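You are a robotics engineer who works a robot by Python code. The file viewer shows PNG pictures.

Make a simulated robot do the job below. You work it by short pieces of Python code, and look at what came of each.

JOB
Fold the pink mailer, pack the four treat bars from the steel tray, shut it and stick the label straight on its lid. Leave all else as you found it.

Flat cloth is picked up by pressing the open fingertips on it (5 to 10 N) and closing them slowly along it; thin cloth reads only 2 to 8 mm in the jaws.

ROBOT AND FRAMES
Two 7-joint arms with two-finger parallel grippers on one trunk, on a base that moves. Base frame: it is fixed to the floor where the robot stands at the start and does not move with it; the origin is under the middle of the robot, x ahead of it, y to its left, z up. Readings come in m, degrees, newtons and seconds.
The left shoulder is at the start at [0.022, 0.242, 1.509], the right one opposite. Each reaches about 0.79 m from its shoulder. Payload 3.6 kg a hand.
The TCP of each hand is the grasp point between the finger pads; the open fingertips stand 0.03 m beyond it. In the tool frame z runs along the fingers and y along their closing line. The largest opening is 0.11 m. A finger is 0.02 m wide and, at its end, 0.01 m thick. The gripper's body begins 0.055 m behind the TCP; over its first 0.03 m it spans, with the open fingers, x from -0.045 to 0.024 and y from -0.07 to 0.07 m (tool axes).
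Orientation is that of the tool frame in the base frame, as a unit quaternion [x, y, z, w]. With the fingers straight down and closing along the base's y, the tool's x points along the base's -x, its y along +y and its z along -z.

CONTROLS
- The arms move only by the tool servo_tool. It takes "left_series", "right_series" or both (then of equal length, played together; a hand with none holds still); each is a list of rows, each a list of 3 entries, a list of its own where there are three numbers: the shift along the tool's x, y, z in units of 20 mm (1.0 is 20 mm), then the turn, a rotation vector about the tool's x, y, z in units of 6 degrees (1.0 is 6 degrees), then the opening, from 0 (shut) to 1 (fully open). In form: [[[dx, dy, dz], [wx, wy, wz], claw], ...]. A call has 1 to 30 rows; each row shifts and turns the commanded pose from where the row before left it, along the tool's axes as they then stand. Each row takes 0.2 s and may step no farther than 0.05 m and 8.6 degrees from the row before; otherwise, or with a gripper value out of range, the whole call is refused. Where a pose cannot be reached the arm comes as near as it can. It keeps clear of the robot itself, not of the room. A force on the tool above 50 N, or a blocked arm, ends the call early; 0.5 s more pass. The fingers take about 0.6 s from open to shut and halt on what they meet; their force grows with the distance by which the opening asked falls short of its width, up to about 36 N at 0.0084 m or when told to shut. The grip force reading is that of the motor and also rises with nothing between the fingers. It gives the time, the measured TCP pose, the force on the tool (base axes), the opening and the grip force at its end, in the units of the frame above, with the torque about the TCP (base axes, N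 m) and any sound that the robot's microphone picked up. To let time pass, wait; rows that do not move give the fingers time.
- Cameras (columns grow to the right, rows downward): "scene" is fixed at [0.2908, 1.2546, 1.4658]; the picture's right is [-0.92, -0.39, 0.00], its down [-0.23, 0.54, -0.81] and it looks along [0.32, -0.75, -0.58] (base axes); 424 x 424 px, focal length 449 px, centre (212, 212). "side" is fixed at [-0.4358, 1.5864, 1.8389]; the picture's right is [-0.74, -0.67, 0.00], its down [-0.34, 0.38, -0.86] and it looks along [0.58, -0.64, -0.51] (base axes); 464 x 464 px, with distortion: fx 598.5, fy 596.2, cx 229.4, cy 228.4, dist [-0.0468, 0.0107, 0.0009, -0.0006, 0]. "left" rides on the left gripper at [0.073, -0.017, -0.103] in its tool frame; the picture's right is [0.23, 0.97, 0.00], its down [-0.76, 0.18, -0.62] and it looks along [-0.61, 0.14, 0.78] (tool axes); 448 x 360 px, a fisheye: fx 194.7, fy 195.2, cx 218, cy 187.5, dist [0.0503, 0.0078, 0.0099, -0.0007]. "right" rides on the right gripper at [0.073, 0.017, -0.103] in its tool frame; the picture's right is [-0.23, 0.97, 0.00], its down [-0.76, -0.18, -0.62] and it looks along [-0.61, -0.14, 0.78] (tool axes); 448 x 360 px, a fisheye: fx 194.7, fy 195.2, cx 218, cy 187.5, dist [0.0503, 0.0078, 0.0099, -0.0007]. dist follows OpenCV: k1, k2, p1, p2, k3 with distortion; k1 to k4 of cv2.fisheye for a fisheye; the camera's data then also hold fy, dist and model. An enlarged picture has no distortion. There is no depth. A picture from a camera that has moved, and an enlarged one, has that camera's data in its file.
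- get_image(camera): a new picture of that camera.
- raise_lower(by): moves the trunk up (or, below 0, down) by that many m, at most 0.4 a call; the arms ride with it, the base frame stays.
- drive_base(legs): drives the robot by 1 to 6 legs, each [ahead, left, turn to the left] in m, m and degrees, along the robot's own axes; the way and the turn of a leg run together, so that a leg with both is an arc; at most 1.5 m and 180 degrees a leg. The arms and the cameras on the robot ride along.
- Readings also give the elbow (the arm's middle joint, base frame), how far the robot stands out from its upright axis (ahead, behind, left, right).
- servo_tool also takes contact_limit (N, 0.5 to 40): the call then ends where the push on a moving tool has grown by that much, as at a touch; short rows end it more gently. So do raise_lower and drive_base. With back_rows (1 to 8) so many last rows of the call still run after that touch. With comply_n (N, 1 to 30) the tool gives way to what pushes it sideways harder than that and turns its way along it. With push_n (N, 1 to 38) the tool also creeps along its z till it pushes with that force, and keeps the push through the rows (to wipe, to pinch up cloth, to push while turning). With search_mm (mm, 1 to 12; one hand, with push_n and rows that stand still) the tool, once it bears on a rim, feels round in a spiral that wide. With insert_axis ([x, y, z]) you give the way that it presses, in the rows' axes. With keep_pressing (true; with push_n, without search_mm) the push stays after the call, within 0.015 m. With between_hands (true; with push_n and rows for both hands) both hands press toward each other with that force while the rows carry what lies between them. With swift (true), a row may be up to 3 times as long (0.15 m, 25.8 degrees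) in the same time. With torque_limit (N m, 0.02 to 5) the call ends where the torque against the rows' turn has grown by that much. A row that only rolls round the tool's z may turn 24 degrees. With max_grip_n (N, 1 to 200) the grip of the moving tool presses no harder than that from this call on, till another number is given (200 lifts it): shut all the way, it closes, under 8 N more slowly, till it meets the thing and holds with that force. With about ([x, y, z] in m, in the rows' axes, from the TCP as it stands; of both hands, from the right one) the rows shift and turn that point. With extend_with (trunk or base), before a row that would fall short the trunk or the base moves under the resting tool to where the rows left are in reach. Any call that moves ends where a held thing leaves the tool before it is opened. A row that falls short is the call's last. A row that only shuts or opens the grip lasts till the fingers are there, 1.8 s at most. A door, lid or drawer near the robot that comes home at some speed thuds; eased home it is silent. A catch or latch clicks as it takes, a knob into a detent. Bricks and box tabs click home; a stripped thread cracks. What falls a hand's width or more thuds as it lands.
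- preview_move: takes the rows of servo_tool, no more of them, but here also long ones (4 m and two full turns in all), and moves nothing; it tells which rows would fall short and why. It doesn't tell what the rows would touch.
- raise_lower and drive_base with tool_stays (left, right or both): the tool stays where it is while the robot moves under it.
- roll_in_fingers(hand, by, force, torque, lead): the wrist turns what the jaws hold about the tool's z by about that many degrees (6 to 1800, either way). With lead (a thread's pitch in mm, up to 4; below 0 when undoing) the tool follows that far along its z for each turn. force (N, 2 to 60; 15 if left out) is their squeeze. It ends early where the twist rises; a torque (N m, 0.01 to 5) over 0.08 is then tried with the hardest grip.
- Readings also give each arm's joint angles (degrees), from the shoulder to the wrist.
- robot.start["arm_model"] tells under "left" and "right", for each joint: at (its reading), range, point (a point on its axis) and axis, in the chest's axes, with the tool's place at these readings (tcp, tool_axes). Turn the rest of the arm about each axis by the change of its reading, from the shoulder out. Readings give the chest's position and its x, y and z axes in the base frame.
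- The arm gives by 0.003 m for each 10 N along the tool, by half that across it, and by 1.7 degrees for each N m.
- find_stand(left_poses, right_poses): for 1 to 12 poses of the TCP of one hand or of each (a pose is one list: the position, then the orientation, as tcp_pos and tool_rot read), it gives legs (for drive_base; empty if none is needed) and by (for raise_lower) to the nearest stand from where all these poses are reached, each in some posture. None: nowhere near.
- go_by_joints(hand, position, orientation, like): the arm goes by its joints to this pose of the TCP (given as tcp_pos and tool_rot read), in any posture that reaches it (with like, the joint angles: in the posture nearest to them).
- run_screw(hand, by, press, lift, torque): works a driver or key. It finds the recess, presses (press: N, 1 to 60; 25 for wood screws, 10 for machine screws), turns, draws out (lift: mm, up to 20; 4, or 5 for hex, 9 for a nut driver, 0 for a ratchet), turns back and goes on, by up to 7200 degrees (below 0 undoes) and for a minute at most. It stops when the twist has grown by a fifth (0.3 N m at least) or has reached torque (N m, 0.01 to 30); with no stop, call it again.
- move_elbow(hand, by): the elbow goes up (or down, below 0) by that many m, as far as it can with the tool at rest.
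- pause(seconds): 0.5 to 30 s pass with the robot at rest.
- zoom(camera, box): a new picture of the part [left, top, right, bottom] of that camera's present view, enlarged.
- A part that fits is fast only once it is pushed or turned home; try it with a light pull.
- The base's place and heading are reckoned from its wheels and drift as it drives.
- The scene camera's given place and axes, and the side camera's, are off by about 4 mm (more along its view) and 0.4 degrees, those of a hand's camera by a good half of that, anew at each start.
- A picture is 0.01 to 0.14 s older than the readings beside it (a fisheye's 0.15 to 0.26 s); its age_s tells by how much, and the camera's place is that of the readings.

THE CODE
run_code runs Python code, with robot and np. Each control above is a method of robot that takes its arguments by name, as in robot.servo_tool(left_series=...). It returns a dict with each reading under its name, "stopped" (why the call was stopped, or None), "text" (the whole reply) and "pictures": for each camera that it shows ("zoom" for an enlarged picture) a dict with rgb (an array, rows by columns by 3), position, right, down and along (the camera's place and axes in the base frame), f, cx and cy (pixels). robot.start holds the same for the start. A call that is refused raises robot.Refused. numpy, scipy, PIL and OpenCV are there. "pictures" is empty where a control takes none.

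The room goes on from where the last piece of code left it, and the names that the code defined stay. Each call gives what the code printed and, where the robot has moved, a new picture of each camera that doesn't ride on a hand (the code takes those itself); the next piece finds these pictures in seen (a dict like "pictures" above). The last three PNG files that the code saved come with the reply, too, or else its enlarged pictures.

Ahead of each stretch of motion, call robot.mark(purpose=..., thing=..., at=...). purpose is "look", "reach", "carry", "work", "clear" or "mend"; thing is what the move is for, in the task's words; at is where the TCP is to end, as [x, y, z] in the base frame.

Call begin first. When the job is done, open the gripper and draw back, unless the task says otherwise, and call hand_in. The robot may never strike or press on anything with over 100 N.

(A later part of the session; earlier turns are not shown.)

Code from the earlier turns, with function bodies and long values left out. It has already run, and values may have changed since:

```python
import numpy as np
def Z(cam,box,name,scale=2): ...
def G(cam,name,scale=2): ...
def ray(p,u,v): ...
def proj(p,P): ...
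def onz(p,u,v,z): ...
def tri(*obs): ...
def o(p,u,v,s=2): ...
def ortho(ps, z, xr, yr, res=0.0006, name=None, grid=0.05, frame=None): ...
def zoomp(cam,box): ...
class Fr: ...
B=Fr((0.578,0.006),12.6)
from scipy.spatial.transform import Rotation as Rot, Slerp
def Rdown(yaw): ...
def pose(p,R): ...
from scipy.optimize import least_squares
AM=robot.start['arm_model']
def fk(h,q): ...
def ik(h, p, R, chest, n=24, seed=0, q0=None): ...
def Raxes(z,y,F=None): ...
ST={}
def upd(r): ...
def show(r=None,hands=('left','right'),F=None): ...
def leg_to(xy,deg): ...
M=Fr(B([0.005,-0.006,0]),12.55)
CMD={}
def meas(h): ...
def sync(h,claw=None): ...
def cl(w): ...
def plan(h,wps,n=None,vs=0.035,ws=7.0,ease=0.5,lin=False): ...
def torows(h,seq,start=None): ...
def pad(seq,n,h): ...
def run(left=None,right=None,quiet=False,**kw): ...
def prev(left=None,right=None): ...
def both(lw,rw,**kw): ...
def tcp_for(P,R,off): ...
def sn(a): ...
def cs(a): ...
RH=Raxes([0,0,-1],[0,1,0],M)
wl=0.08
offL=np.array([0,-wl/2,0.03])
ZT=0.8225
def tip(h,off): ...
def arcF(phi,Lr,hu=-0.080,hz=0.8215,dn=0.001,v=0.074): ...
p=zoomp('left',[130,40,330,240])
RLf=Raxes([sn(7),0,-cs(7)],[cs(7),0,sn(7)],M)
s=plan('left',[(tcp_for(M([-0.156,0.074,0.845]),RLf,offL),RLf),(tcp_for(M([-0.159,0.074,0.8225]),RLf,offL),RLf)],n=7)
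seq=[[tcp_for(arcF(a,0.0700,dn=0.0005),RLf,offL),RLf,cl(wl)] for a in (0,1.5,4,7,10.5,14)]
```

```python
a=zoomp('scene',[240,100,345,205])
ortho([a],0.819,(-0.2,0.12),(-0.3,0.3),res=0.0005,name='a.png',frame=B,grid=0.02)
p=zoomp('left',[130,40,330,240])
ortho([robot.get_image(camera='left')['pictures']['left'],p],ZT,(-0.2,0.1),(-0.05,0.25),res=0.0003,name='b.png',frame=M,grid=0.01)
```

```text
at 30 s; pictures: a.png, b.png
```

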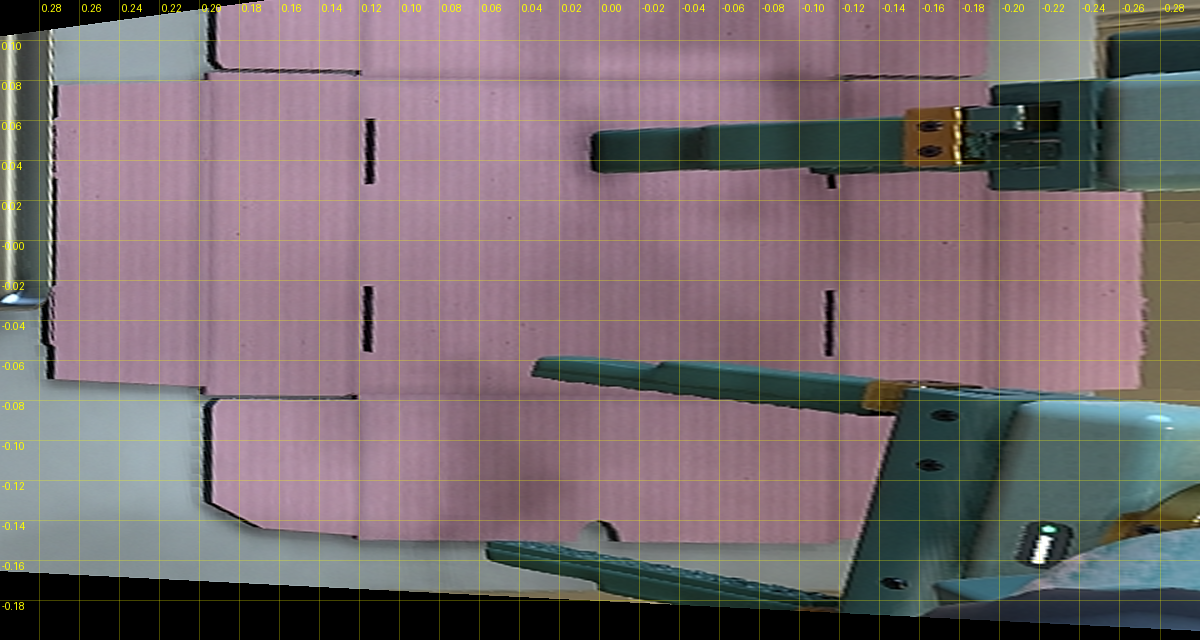

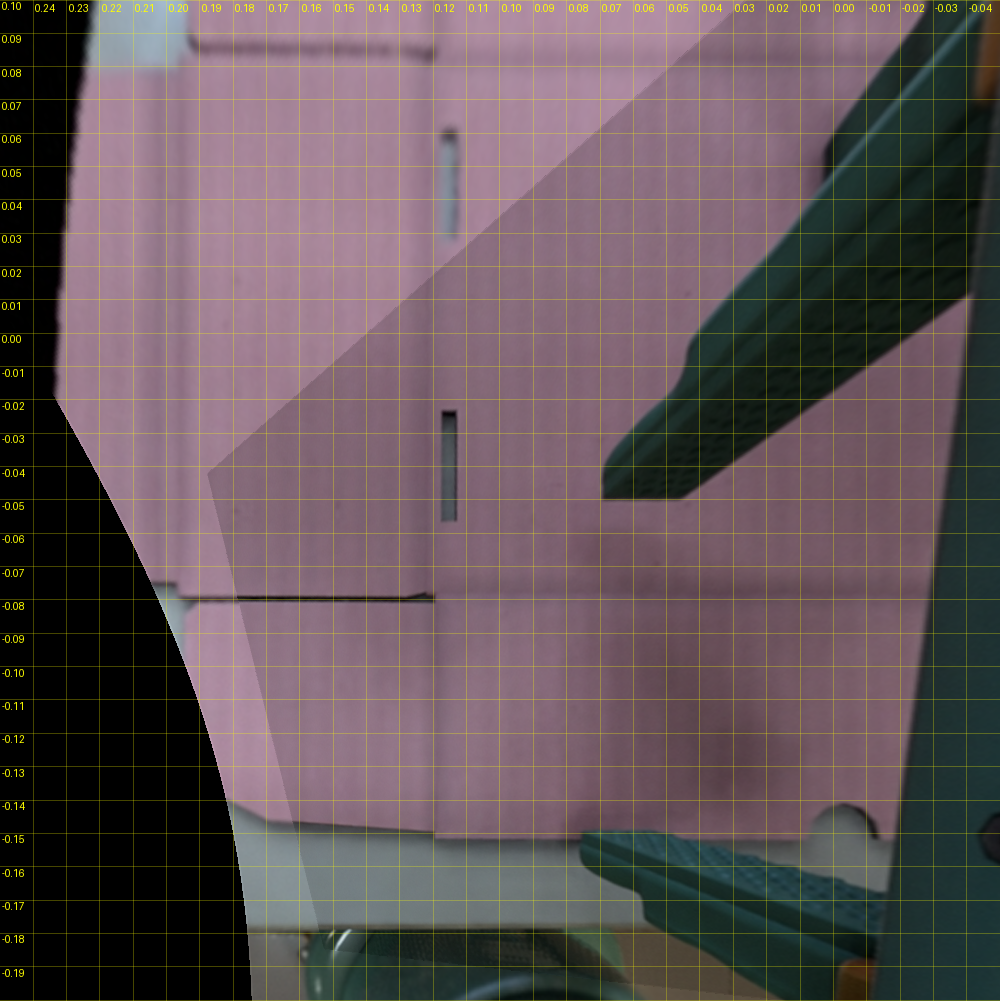

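```python
M2=Fr(M([-0.045,-0.090,0]),12.55)
def Rlean(al,be,F):  # pad normal tilted up by al toward +u ; hand leaning to the left by be within the pad's plane
    y=np.array([cs(al),0,sn(al)]); z0=np.array([sn(al),0,-cs(al)])
    return Raxes(z0*cs(be)+np.array([0,-1,0])*sn(be),y,F)
def frontpose(phi,al,be,F,w=0.06,s=0.014,v=0.08,L=0.0735,hu=-0.080,hz=0.8212,t=0.0013,gap=0.0):
    R=Rlean(al,be,F); z0=np.array([sn(al),0,-cs(al)]); y=np.array([cs(al),0,sn(al)])
    rad=np.array([-cs(phi),0,sn(phi)]); no=np.array([-sn(phi),0,-cs(phi)]); H=np.array([hu,v,hz])
    T=H+L*rad+t*no+s*z0 if phi<=90-al else H+(L-s)*rad+t*no
    T=T-gap*y
    return [tcp_for(F(T),R,[0,-w/2,0.03]),R,cl(w)]
for be in (0,20):
    s=plan('left',[frontpose(0,30,be,M2,gap=0.008)])
    s+= [frontpose(a,max(30-a*0.4,0),be,M2) for a in range(0,121,10)]
    prev(s)
```

```text
preview left 18 left hand would fall short: row 4, 5, 9 (row 4: the arm would meet the robot's body; short by 0.026 m and 5.0 degrees; another posture of the arm reaches the last pose; with extend_with the robot looks for a place from which the rows are in reach)
preview left 19 left hand would fall short: row 5, 6 (row 5: the arm would meet the robot's body; short by 0.014 m and 4.0 degrees; another posture of the arm reaches the last pose; with extend_with the robot looks for a place from which the rows are in reach)
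at 30 s; pictures: scene, side
```

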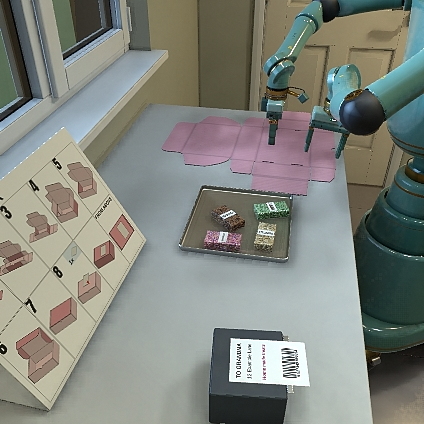

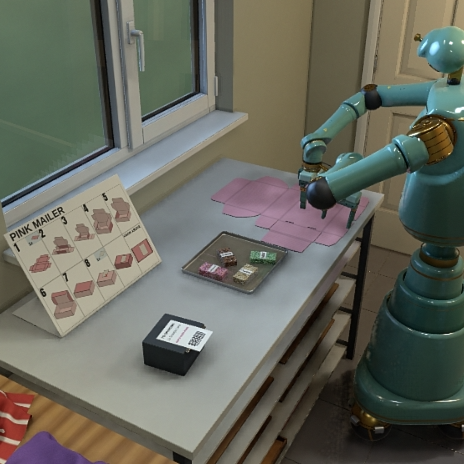

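```python
for al,be,v in ((25,25,0.095),(30,35,0.095),(35,40,0.095)):
    s=plan('left',[frontpose(0,al,be,M2,gap=0.008,v=v)])
    s+= [frontpose(a,max(al-a*0.4,0),be,M2,v=v) for a in range(0,121,10)]
    print(al,be); prev(s)
prev(right=plan('right',[(M2([0.041,-0.055,0.8526]),)]))
```

```text
25 25
preview left 20 every row is in reach
30 35
preview left 21 every row is in reach
35 40
preview left 22 every row is in reach
preview right 5 every row is in reach
at 30 s; pictures: scene, side
```

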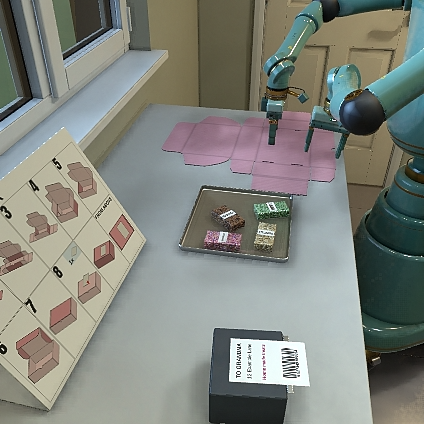

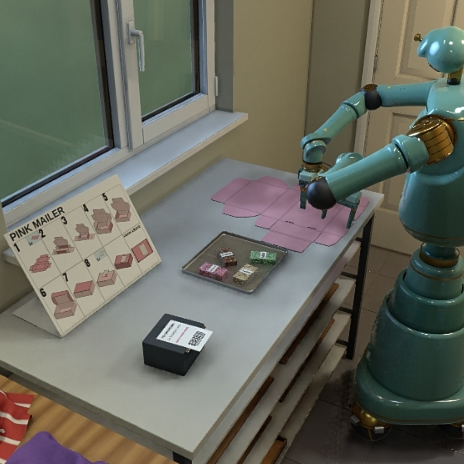

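```python
sync('right')
tg=M2([0.0405,-0.0555,CMD['right'][0][2]])
robot.mark(purpose='carry',thing='pink mailer to the table edge',at=list(map(float,tg)))
r=run(right=plan('right',[(tg,Rot.from_euler('z',0.4,degrees=True)*CMD['right'][1])],n=10)+[],push_n=12,keep_pressing=True)
a=zoomp('scene',[250,90,365,205]); 
ortho([a],0.819,(-0.25,0.12),(-0.4,0.22),res=0.0005,name='a.png',frame=B,grid=0.02)
p=robot.get_image(camera='left')['pictures']['left']; q=robot.get_image(camera='right')['pictures']['right']
ortho([p],ZT,(-0.2,0.1),(-0.05,0.3),res=0.0004,name='b.png',frame=M2,grid=0.02)
ortho([q],ZT,(-0.12,0.12),(-0.3,0.2),res=0.0004,name='c.png',frame=M2,grid=0.02)
```

```text
right err mm [1.7 0.2 0.6] deg 0.06
t 32.6 stopped: None
  right tcp(box) [-0.0028 -0.1453  0.8531] F [ 2.2357  3.6002 11.2   ] T [-0.0456 -0.0206 -0.02  ] w 0.1007 gf 0.1 
     q [90.2, 24.1, -118.7, 96.1, -119.5, 70.2, -123.1] elbow [0.5783, -0.3916, 1.1936]
at 33 s; pictures: scene, side, a.png, b.png, c.png
```

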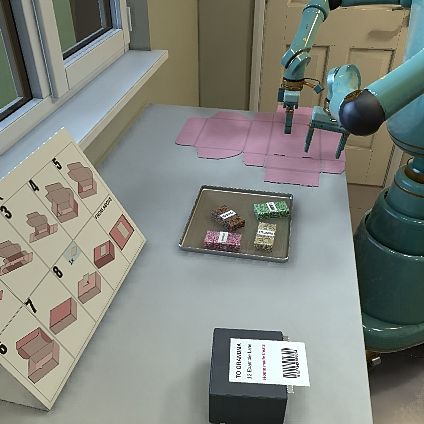

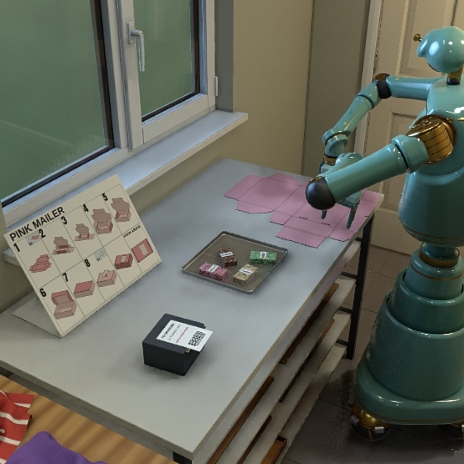

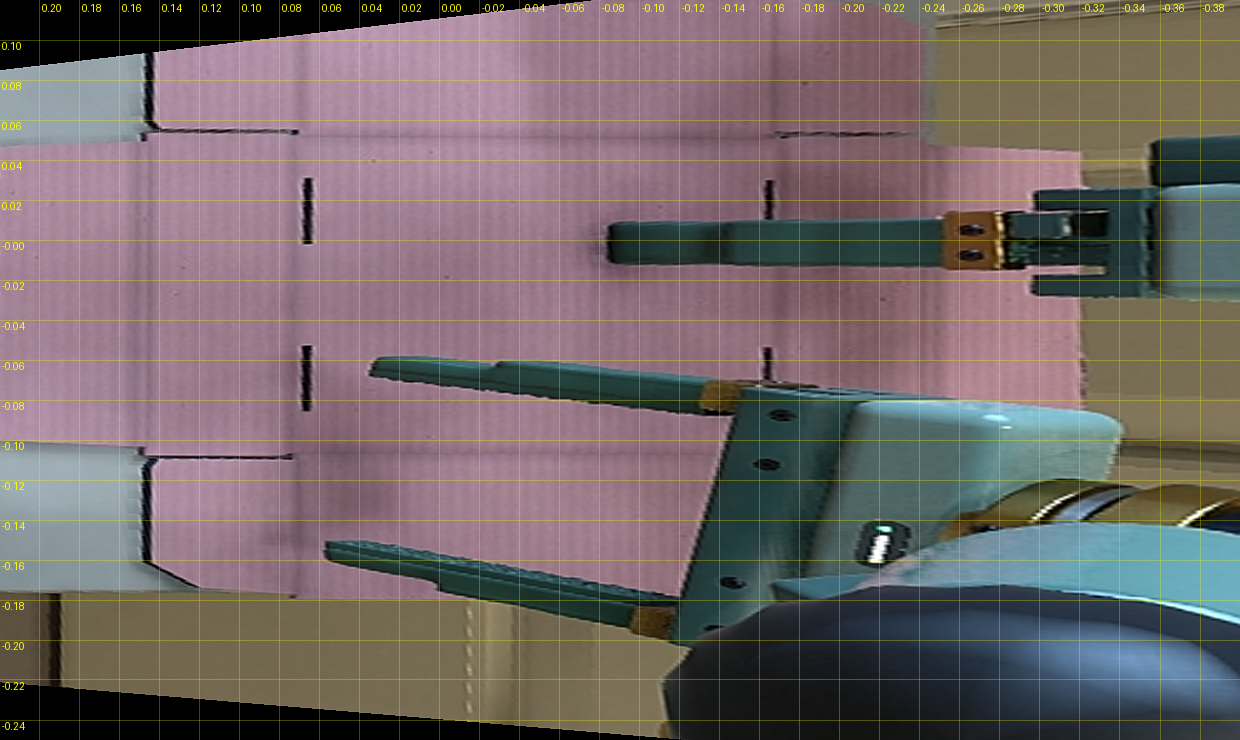

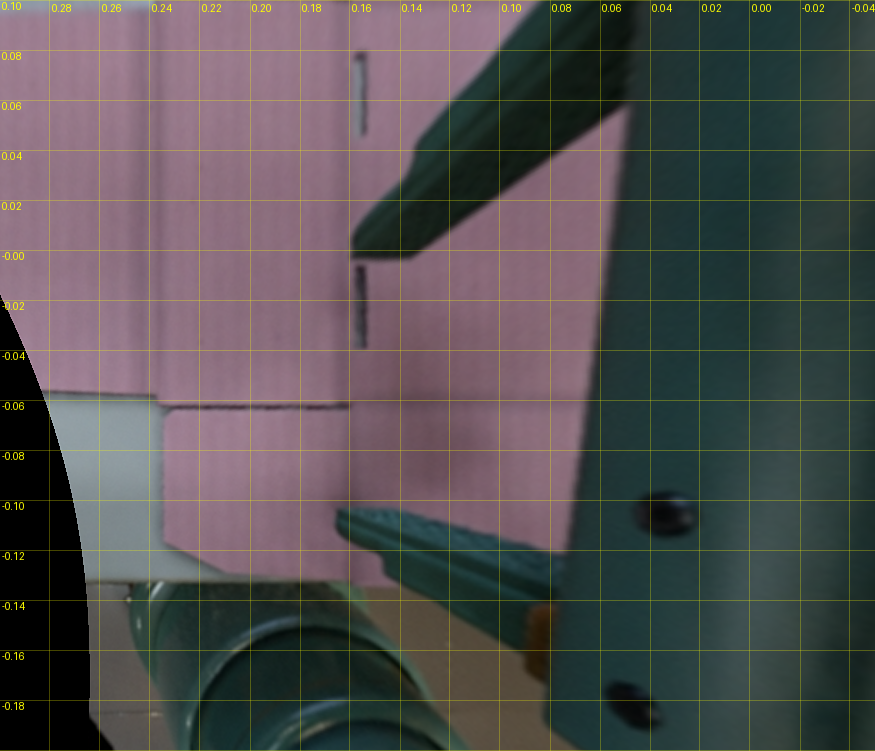

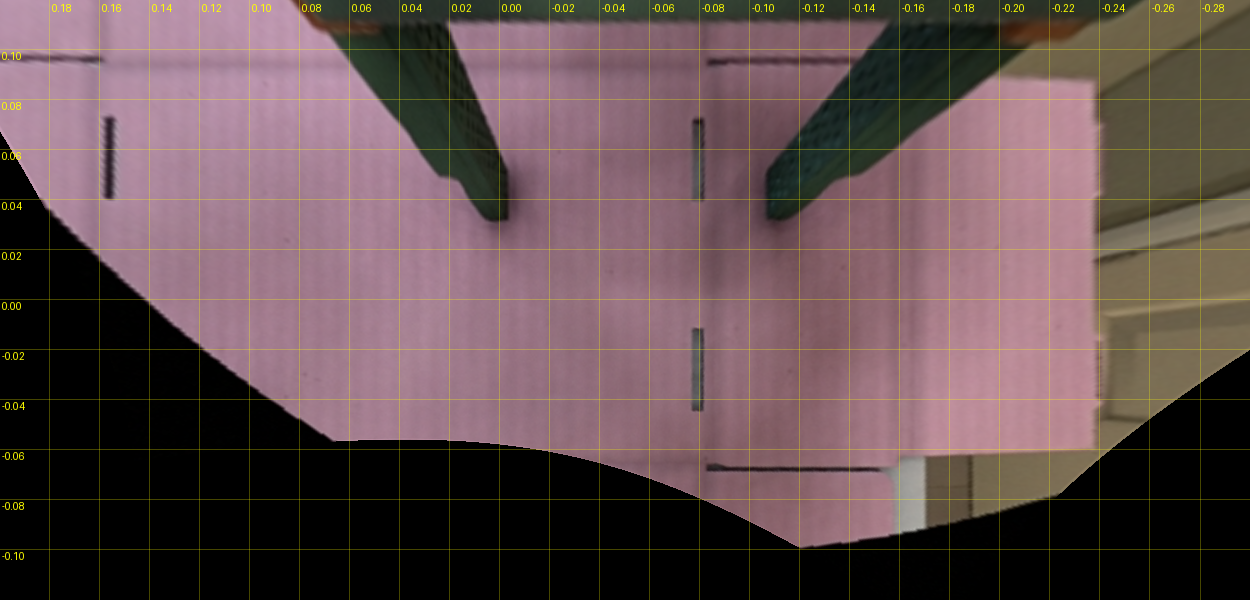

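```python
sync('right')
robot.mark(purpose='mend',thing='pink mailer to the table edge',at=list(map(float,M2([0.037,-0.03,0.8526]))))
s=plan('right',[(M2([0.045,-0.045,0.860]),),(M2([0.064,0.035,0.860]),),(M2([0.066,0.042,0.8535]),RH)],n=8)
r=run(right=s,quiet=True)
r=run(right=[CMD['right']]*2+plan('right',[(M2([0.048,-0.002,0.8535]),RH)],n=6),push_n=12,keep_pressing=True)
q=robot.get_image(camera='right')['pictures']['right']
ortho([q],ZT,(-0.12,0.12),(-0.3,0.2),res=0.0004,name='c.png',frame=M2,grid=0.02)
```

```text
right err mm [-3.   1.8  0.3] deg 0.66
t 36.8 stopped: None
  right tcp(box) [ 0.     -0.0902  0.8538] F [ 2.2571  2.7759 12.3   ] T [-0.0337 -0.1052  0.    ] w 0.1007 gf 0.1 
     q [89.1, 14.9, -117.2, 89.5, -117.3, 71.9, -122.3] elbow [0.5776, -0.337, 1.1869]
at 37 s; pictures: scene, side, c.png
```

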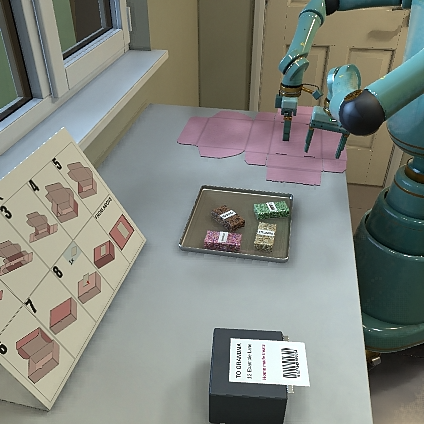

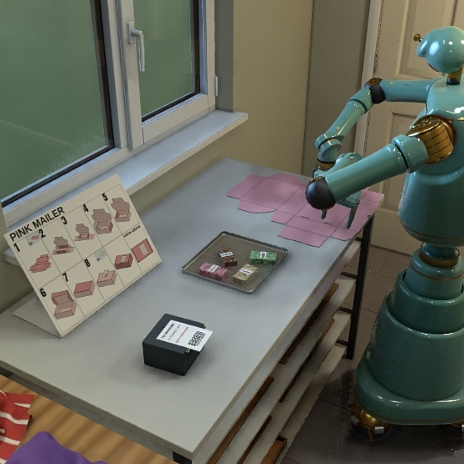

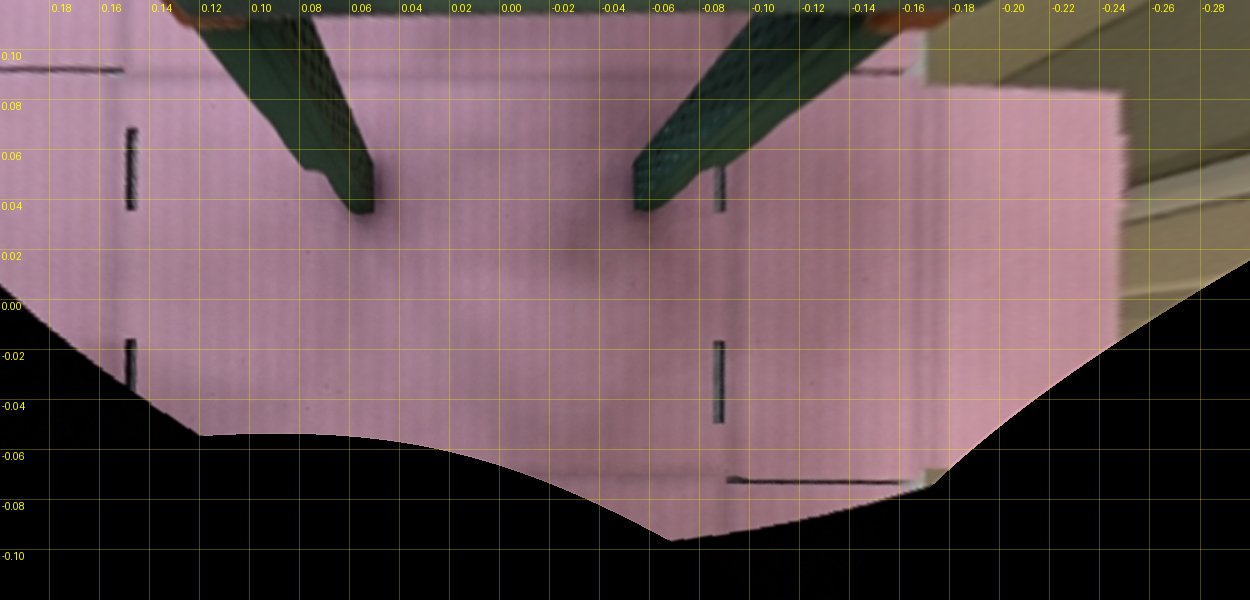

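```python
sync('right')
robot.mark(purpose='carry',thing='pink mailer to the table edge',at=list(map(float,M2([0.022,-0.052,0.8526]))))
r=run(right=[CMD['right']]*3+plan('right',[(M2([0.022,-0.052,CMD['right'][0][2]]),RH)],n=6),push_n=26,keep_pressing=True)
q=robot.get_image(camera='right')['pictures']['right']
ortho([q],ZT,(-0.12,0.12),(-0.3,0.2),res=0.0004,name='c.png',frame=M2,grid=0.02)
p=robot.get_image(camera='left')['pictures']['left']
ortho([p],ZT,(-0.2,0.1),(-0.05,0.3),res=0.0004,name='b.png',frame=M2,grid=0.02)
```

```text
right err mm [0. 0. 0.] deg 0.0
t 38.2 stopped: stopped in row 5 (right hand): the force on the tool passed its limit at 100 N (the readings are from after the stop); the commanded pose is now the measured one
  right tcp(box) [-0.0002 -0.0898  0.8534] F [1.1824 0.249  1.    ] T [ 0.0803 -0.0076 -0.01  ] w 0.101 gf 0.0 
     q [89.3, 15.0, -117.3, 89.7, -117.2, 71.9, -122.1] elbow [0.5806, -0.3369, 1.1871]
at 38 s; hardest force stop 100 N; pictures: scene, side, c.png, b.png
```

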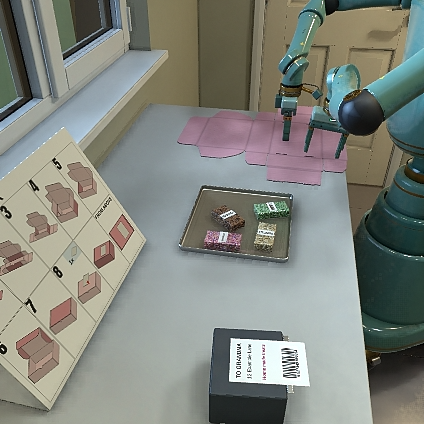

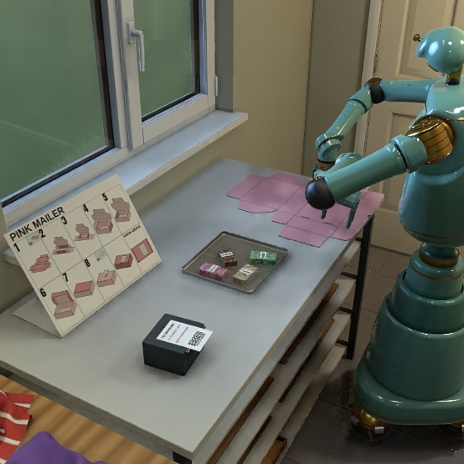

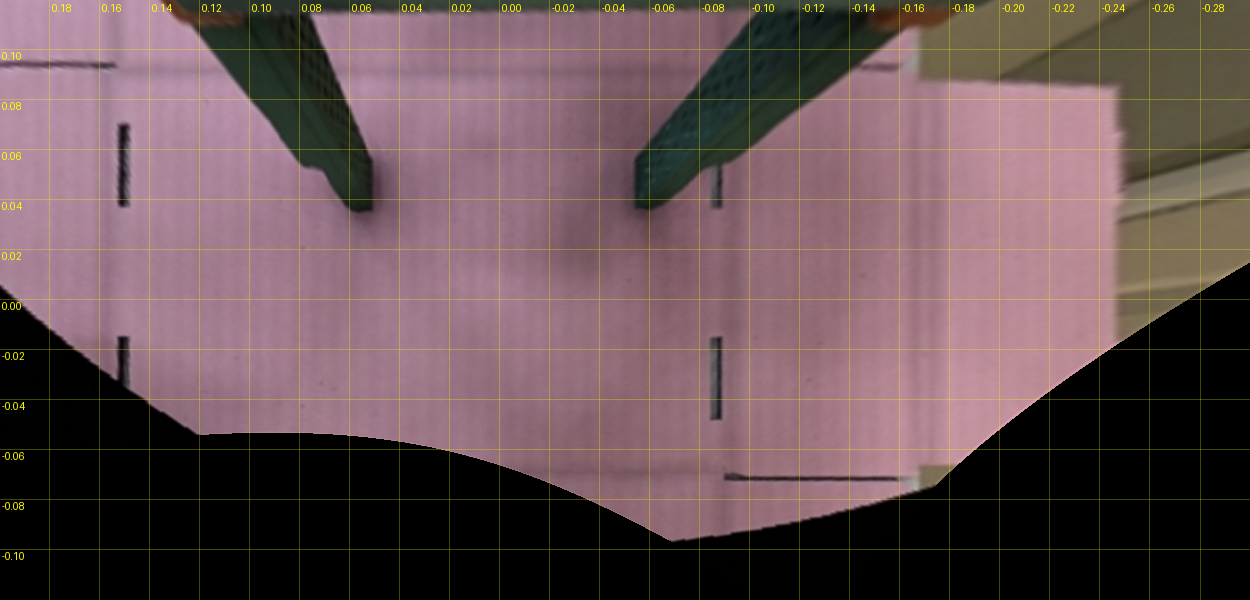

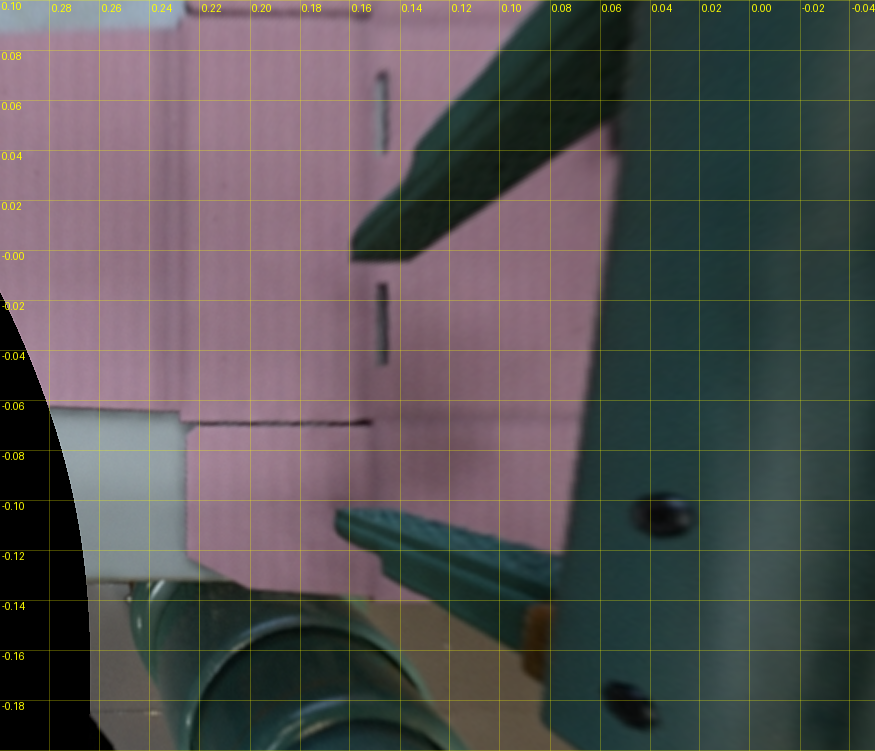

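```python
print(r['text'][-400:])
def chest(): return (np.array(ST['chest position']),np.array(ST['chest axes']).T)
def track(h,seq,q=None,ch=None,every=3):
    q=np.array(ST[h+'_joint angles'] if q is None else q,float); cp,cR=ch or chest(); lo,hi=np.array(AM[h]['range']).T
    for i,(p,R,_) in enumerate(seq):
        pl_=cR.T@(np.array(p)-cp); Rl=cR.T@R.as_matrix(); q0=q.copy()
        def f(x):
            a,b,_=fk(h,x); return np.r_[(a-pl_)*5,Rot.from_matrix(b.T@Rl).as_rotvec(),(x-q0)*2e-4]
        s=least_squares(f,np.clip(q,lo+.01,hi-.01),bounds=(lo,hi),x_scale=50); q=s.x
        if i%every==0 or i==len(seq)-1: print(i,q.round(0),'res %.3f'%np.linalg.norm(s.fun[:6]),'elbow',M2.inv(cR@fk(h,q)[2][3]+cp).round(2))
    return q
def earpose(F,sg,a,r=0.050,depth=0.022,w=0.03,hz=0.8215,hu=0.080,flip=False,back=0.0):
    # right hand pinching the right ear of the front (sg=-1) or back (sg=+1) wall, camera on the crease side
    rad=np.array([sg*cs(a),0,sn(a)]); x=-rad*( -1 if flip else 1); z=np.array([0,1,0.])
    R=Raxes(z,np.cross(z,x),F)
    return [F(np.array([sg*hu,-0.196+depth-0.03-back,hz])+r*rad),R,cl(w)]
M3=Fr(M2([-0.01,-0.005,0]),12.55)
Rside=earpose(M3,-1,0)[1]
for sgn in (1,-1):
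    mid=Rot.from_rotvec(M.R@[1,0,0]*np.radians(45))*RH*Rot.from_euler('z',90*sgn,degrees=True)
    s=plan('right',[(M2([0.03,-0.16,0.93]),mid),(M2([0.0,-0.29,0.86]),Rside),(M2([0.01,-0.26,0.8215]),Rside)])
    print(sgn,len(s)); track('right',s,every=5); prev(right=s)
```

```text
: [0.1586, -0.1265, 12.9]
stands out: [0.501, 0.291, 0.456, 0.369]
chest position: [0.1969, -0.1198, 1.2381]
chest axes: [[0.97, 0.2185, -0.1063], [-0.2197, 0.9756, -0.0001], [0.1037, 0.0234, 0.9943]]
stops so far: 1, the hardest at 100 N
stopped in row 5 (right hand): the force on the tool passed its limit at 100 N (the readings are from after the stop); the commanded pose is now the measured one
1 36
0 [  89.   17. -116.   90. -116.   72. -121.] res 0.000 elbow [-0.04 -0.25  1.19]
5 [  88.   29. -110.   94. -107.   71. -115.] res 0.000 elbow [-0.06 -0.31  1.19]
10 [  84.   45. -101.   98.  -95.   68. -106.] res 0.000 elbow [-0.1  -0.38  1.18]
15 [ 76.  60. -94. 101. -79.  59. -92.] res 0.000 elbow [-0.17 -0.44  1.17]
20 [ 68.  64. -91.  89. -58.  72. -95.] res 0.000 elbow [-0.2  -0.45  1.16]
25 [ 61.  61. -93.  68. -47.  97. -97.] res 0.000 elbow [-0.19 -0.44  1.13]
30 [ 53.  53. -95.  46. -42. 118. -95.] res 0.000 elbow [-0.18 -0.42  1.09]
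35 [  47.   33.  -98.   14.  -46.  139. -104.] res 0.002 elbow [-0.16 -0.33  1.02]
preview right 36 every row is in reach
-1 35
0 [  90.   17. -117.   92. -118.   70. -123.] res 0.000 elbow [-0.04 -0.25  1.19]
5 [  94.   31. -119.  106. -123.   59. -136.] res 0.000 elbow [-0.06 -0.32  1.21]
10 [ 101.   47. -126.  113. -108.   36. -172.] res 0.000 elbow [-0.11 -0.4   1.24]
15 [ 110.   53. -147.  117. -126.    3. -172.] res 0.287 elbow [-0.14 -0.42  1.26]
20 [ 105.   64. -146.   99. -164.  -44. -150.] res 0.000 elbow [-0.18 -0.46  1.24]
25 [  58.   69.  -96.   78. -161.  -76. -172.] res 0.000 elbow [-0.23 -0.47  1.15]
30 [  33.   50.  -52.   48. -164. -118. -172.] res 0.001 elbow [-0.23 -0.41  1.05]
34 [  42.   31.  -52.   14. -158. -142. -170.] res 0.002 elbow [-0.16 -0.33  1.02]
preview right 35 right hand would fall short: row 6, 7, 8, 9, 10, 11, 12, 13, 14 (row 6: joint 7 at its end (1 is at the shoulder); short by 0.008 m and 4.0 degrees; the last pose is in reach with the trunk moved by -0.1 m; with extend_with the robot looks for a place from which the rows are in reach)
at 38 s; pictures: scene, side
```

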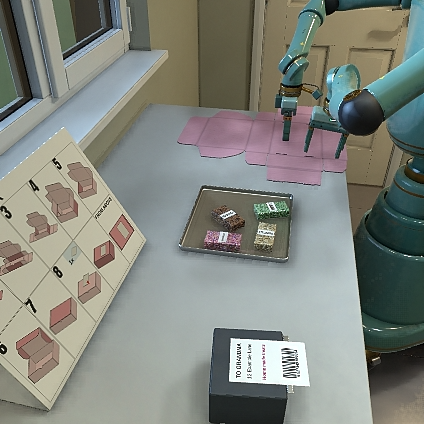

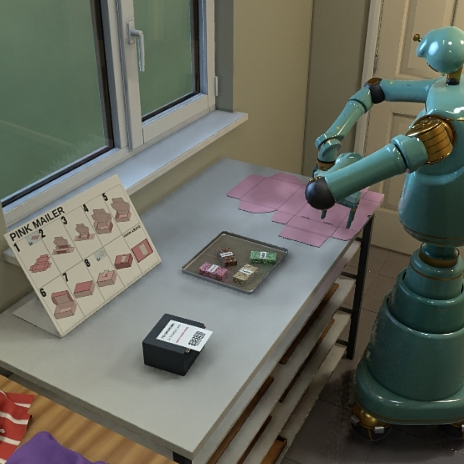

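```python
Z('scene',[324,40,424,240],'a.png',scale=2)
sc=seen['scene']; sd=seen['side']
def onv(p,u,v,vv,F):
    o_,d=ray(p,u,v); o2=F.inv(o_); d2=d@F.R; return o2+d2*(vv-o2[1])/d2[1]
print('robot',M2.inv([0.1586,-0.1265,0]))
for px in ((386,100),(386,125),(392,150),(403,168),(385,190),(372,225)):
    print(px,onv(sc,*px,0.10,M2))
for px in ((399,200),(401,225),(420,245),(415,262)):
    print('side',px,onv(sd,*px,0.15,M2))
print(robot.find_stand(right_poses=[pose(*earpose(M3,sg,a)[:2]) for sg in(-1,1) for a in (0,55,110)])['text'])
```

```text
robot [-0.3982  0.0578  0.    ]
(386, 100) [-0.2244  0.1     0.9876]
(386, 125) [-0.2405  0.1     0.9132]
(392, 150) [-0.2746  0.1     0.8354]
(403, 168) [-0.3194  0.1     0.7785]
(385, 190) [-0.2848  0.1     0.6947]
(372, 225) [-0.2733  0.1     0.5539]
side (399, 200) [-0.2577  0.15    0.9644]
side (401, 225) [-0.2767  0.15    0.8784]
side (420, 245) [-0.3465  0.15    0.824 ]
side (415, 262) [-0.341   0.15    0.7565]
legs: []
by: -0.2
at 38 s; pictures: scene, side, a.png
```

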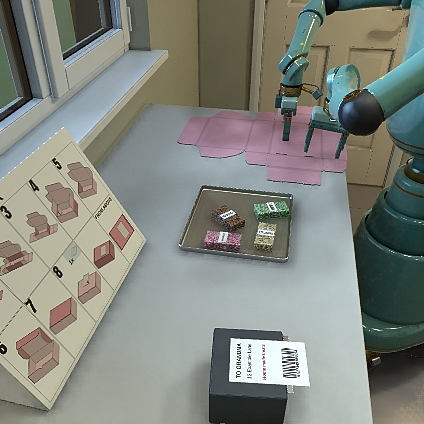

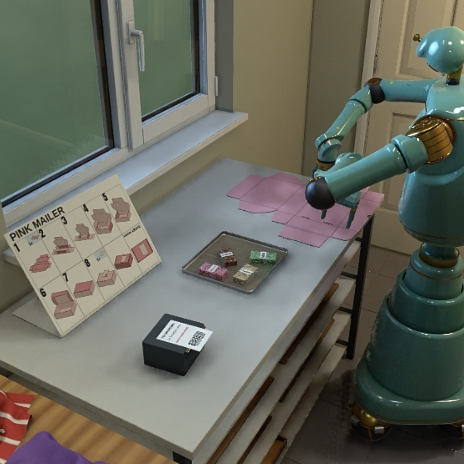

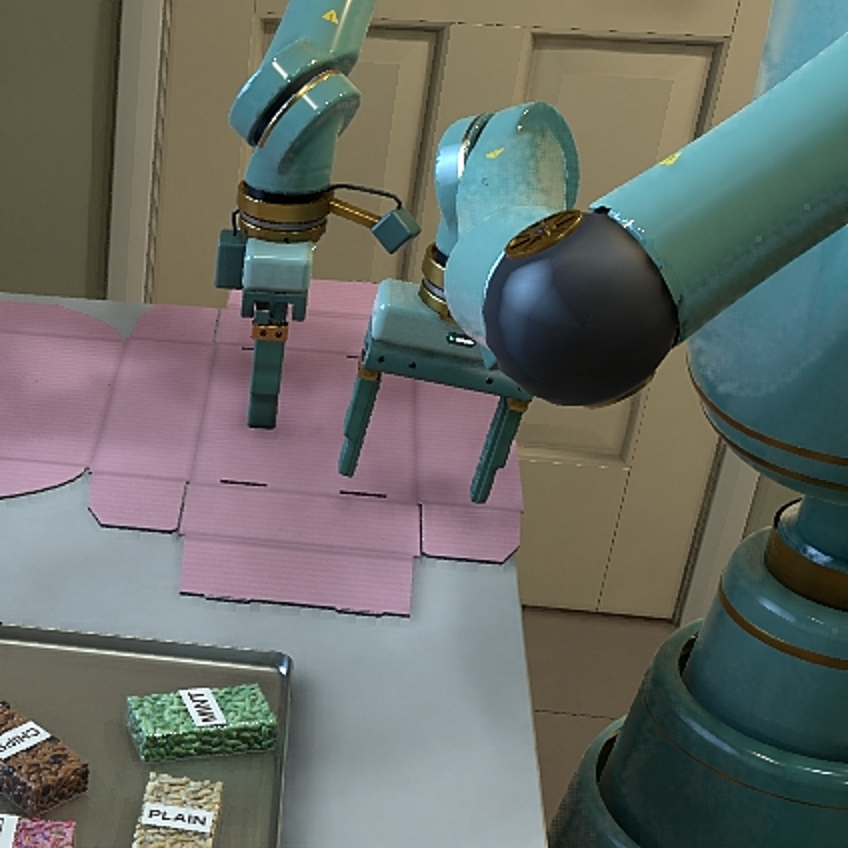

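```python
M3=Fr(M2([0.0,-0.005,0]),12.55)
sync('right');sync('left')
mid=Rot.from_rotvec(M.R@[1,0,0]*np.radians(45))*RH*Rot.from_euler('z',90,degrees=True)
rw=[(M2([0.04,-0.03,0.89]),Slerp([0,1],Rot.concatenate([RH,mid]))(0.2),cl(0.09)),(M2([0.025,-0.19,0.95]),mid,cl(0.06)),(M2([0.011,-0.295,0.9615]),Rside,cl(0.05))]
Rpark=Raxes([0,-sn(25),-cs(25)],[1,0,0],M)
lw=[(M2([-0.09,0.25,0.96]),),(M2([-0.11,0.36,1.04]),Rpark,cl(0.06))]
L,Rr=both(lw,rw,ws=8.0,ease=0.25)
print(len(L)); prev(L,Rr); track('left',L,every=10)
```

```text
28
preview left 28 left hand would fall short: row 16, 18 (row 16: joint 4 at its end (1 is at the shoulder); short by 0.011 m and 2.0 degrees; another posture of the arm reaches the last pose; with extend_with the robot looks for a place from which the rows are in reach)
preview right 28 every row is in reach
0 [  66.   36.  -94.  126.   83. -106.   35.] res 0.000 elbow [-0.11  0.46  1.1 ]
10 [  73.   50.  -91.  140.   94. -108.   35.] res 0.000 elbow [-0.14  0.52  1.15]
20 [ 75.  81. -79. 144. 109. -86.  -3.] res 0.007 elbow [-0.27  0.6   1.21]
27 [ 77.  96. -77. 138. 129. -80. -30.] res 0.000 elbow [-0.34  0.61  1.24]
at 38 s; pictures: scene, side
```

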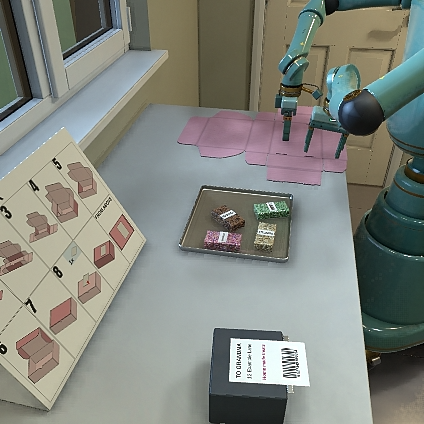

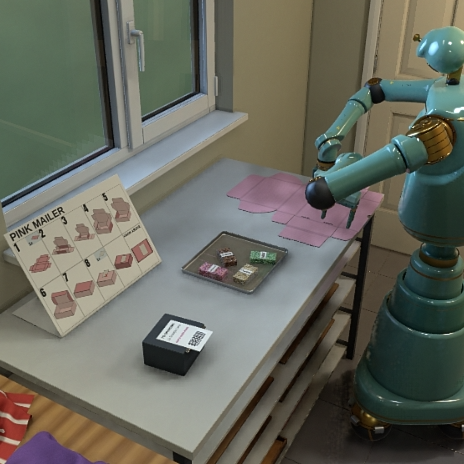

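```python
Rpark=Raxes([0,-sn(50),-cs(50)],[0,cs(50),-sn(50)],M)
lw=[(M2([-0.05,0.2,0.95]),Slerp([0,1],Rot.concatenate([CMD['left'][1],Rpark]))(0.35)),(M2([-0.02,0.28,1.045]),Rpark,cl(0.05))]
L,Rr=both(lw,rw,ws=8.0,ease=0.25)
r1=robot.preview_move(left_series=torows('left',L))['text']; print(len(L),r1)
print(max(np.linalg.norm(x[1])*6 for x in torows('right',Rr)))
if 'every row' in r1:
    robot.mark(purpose='reach',thing='pink mailer right flap',at=list(map(float,M2([0.011,-0.295,0.8215]))))
    r=run(L,Rr)
    G('right','a.png')
```

```text
28 every row is in reach
7.9189947352178685
   left err mm [-0.5  0.4 -2. ] deg 0.35
   right err mm [ 0.3 -1.7 -1.5] deg 0.22
t 44.5 stopped: None
  left tcp(box) [-0.0655  0.1904  1.043 ] F [-0.8247 -0.9433 -0.7   ] T [-0.0119 -0.0076  0.03  ] w 0.0503 gf 0.0 
     q [64.4, 77.0, -68.1, 120.2, 140.6, -65.2, 44.3] elbow [0.1829, 0.4303, 1.1912]
  right tcp(box) [-0.0337 -0.3867  0.96  ] F [ 1.3452  0.5201 -0.3   ] T [ 0.0054 -0.0217  0.    ] w 0.0502 gf 0.0 
     q [61.4, 65.3, -95.7, 64.9, -33.0, 110.1, -75.4] elbow [0.4542, -0.5883, 1.1419]
at 45 s; pictures: scene, side, a.png
```

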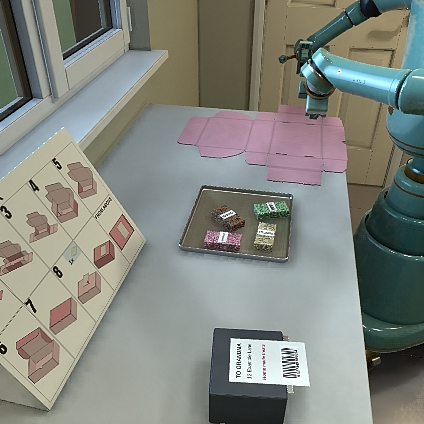

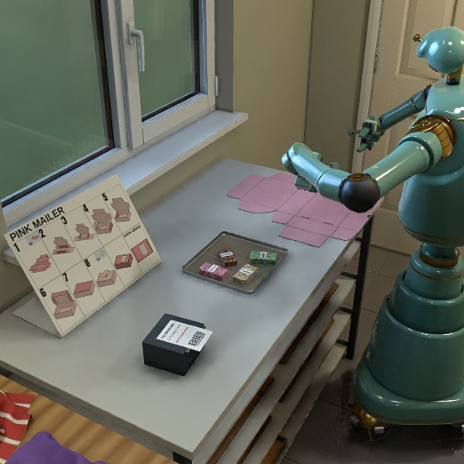

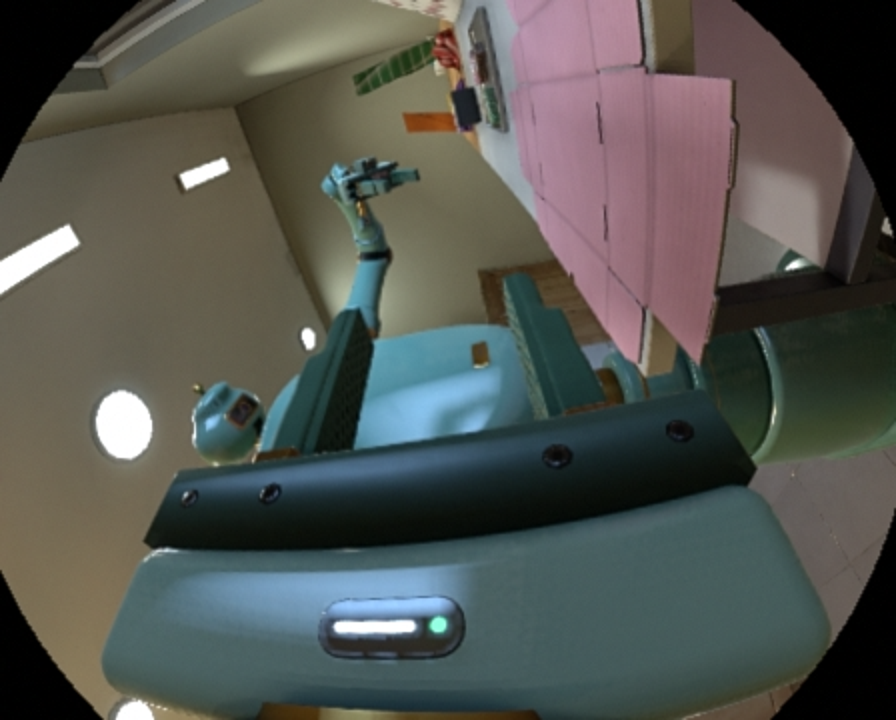

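```python
r=robot.raise_lower(by=-0.138); show(r,F=M2); print(ST['chest position'],ST['chest axes'][2]); sync('left');sync('right')
for h in ('left','right'): print((M.R.T@CMD[h][1].as_matrix()).round(3))
pr4=G('right','a.png'); pl4=G('left','b.png')
```

```text
t 46.8 stopped: None
  left tcp(box) [-0.0211  0.2796  0.9069] F [ 0.13   -0.3363 -0.4   ] T [ 0.0054 -0.0217  0.02  ] w 0.0503 gf 0.0 
     q [47.1, 82.9, -44.6, 129.9, 137.6, -63.1, 45.9] elbow [0.1875, 0.445, 1.0594]
  right tcp(box) [ 0.0115 -0.296   0.8221] F [-0.1956 -0.8785  0.5   ] T [-0.0054  0.0217 -0.02  ] w 0.0502 gf 0.0 
     q [37.7, 70.9, -56.6, 76.5, -43.8, 105.8, -67.1] elbow [0.4403, -0.6082, 0.9866]
[0.2425, -0.1083, 1.1003] [0.2302, 0.0519, 0.9717]
[[-1.    -0.     0.004]
 [-0.003  0.644 -0.765]
 [-0.003 -0.765 -0.644]]
[[ 1.    -0.     0.001]
 [-0.001 -0.003  1.   ]
 [-0.    -1.    -0.003]]
at 47 s; pictures: scene, side, a.png, b.png
```

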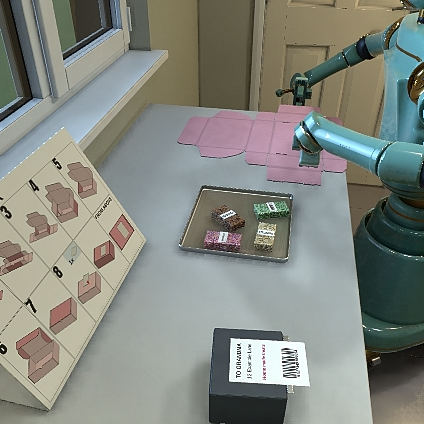

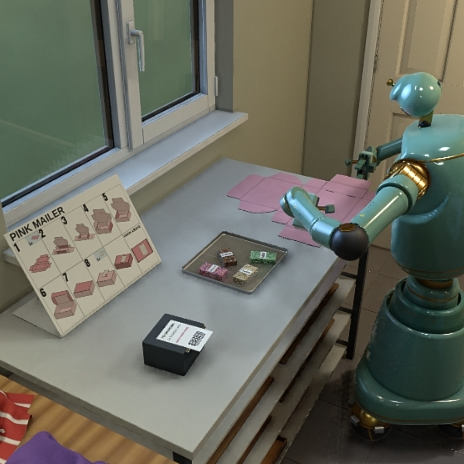

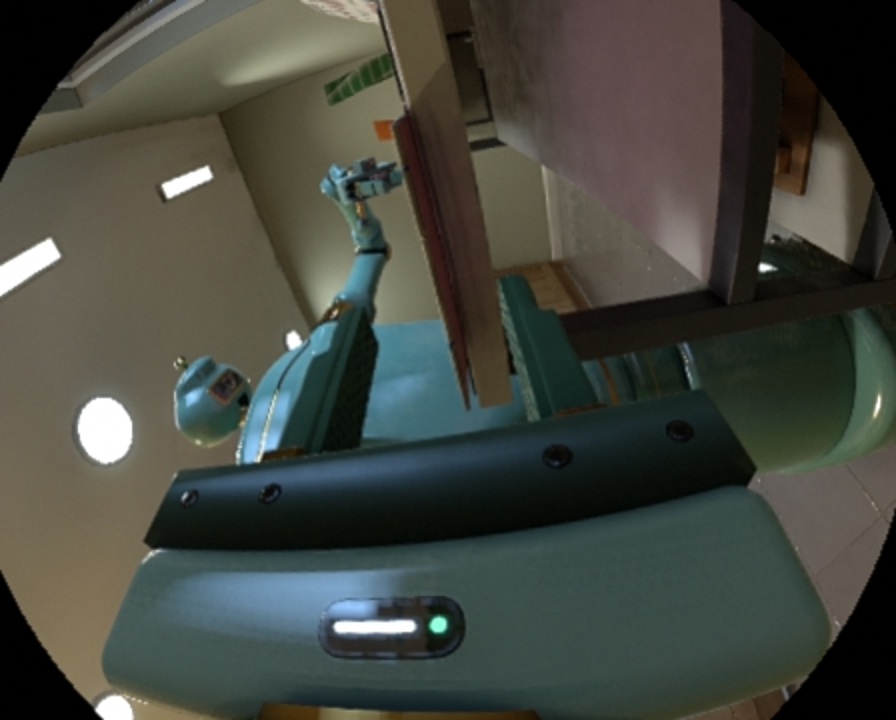

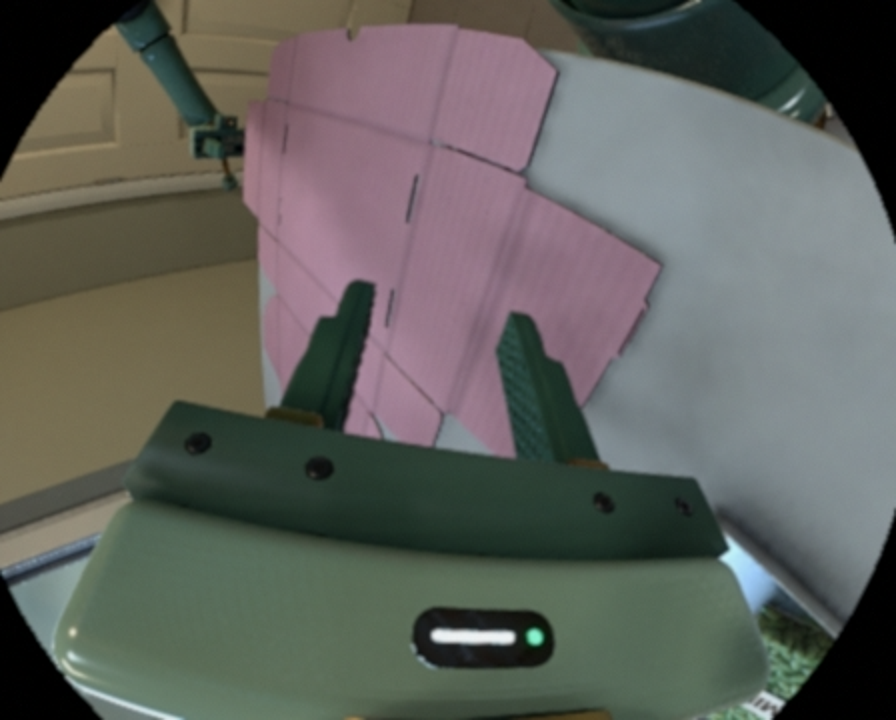

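```python
robot.mark(purpose='reach',thing='pink mailer right flap',at=list(map(float,M2([0.012,-0.252,0.8215]))))
s=plan('right',[(M2([0.012,-0.252,0.8215]),Rside,cl(0.02))],n=4); s+=[[s[-1][0],Rside,0.0]]
r=run(right=s,max_grip_n=12)
robot.mark(purpose='carry',thing='pink mailer to the table edge',at=list(map(float,M2([0.0,-0.288,0.8215]))))
r=run(right=plan('right',[(M2([0.0,-0.288,0.8215]),)],n=5))
p=robot.get_image(camera='left')['pictures']['left']; pz=zoomp('left',[110,0,310,200])
ortho([p,pz],ZT,(-0.2,0.15),(-0.3,0.3),res=0.0005,name='b.png',frame=M3,grid=0.02)
Z('right',[130,60,330,260],'a.png');
```

```text
right err mm [-1.3  0.6  0.5] deg 0.29
t 49.9 stopped: None
  right tcp(box) [-0.0343 -0.3414  0.822 ] F [-0.4556 -0.2059 -0.6   ] T [-0.0173  0.0141  0.02  ] w 0.0022 gf 23.1 
     q [36.3, 70.2, -55.9, 84.7, -39.6, 94.5, -61.3] elbow [0.441, -0.6024, 0.9861]
   right err mm [-1.7 -0.2  0.8] deg 0.29
t 51.3 stopped: None
  right tcp(box) [-0.0467 -0.3782  0.8223] F [-0.1949  0.9654  0.3   ] T [0. 0. 0.] w 0.0024 gf 11.8 
     q [34.8, 72.5, -55.9, 80.4, -41.8, 102.8, -67.3] elbow [0.4325, -0.6107, 0.9915]
at 51 s; pictures: scene, side, b.png, a.png
```

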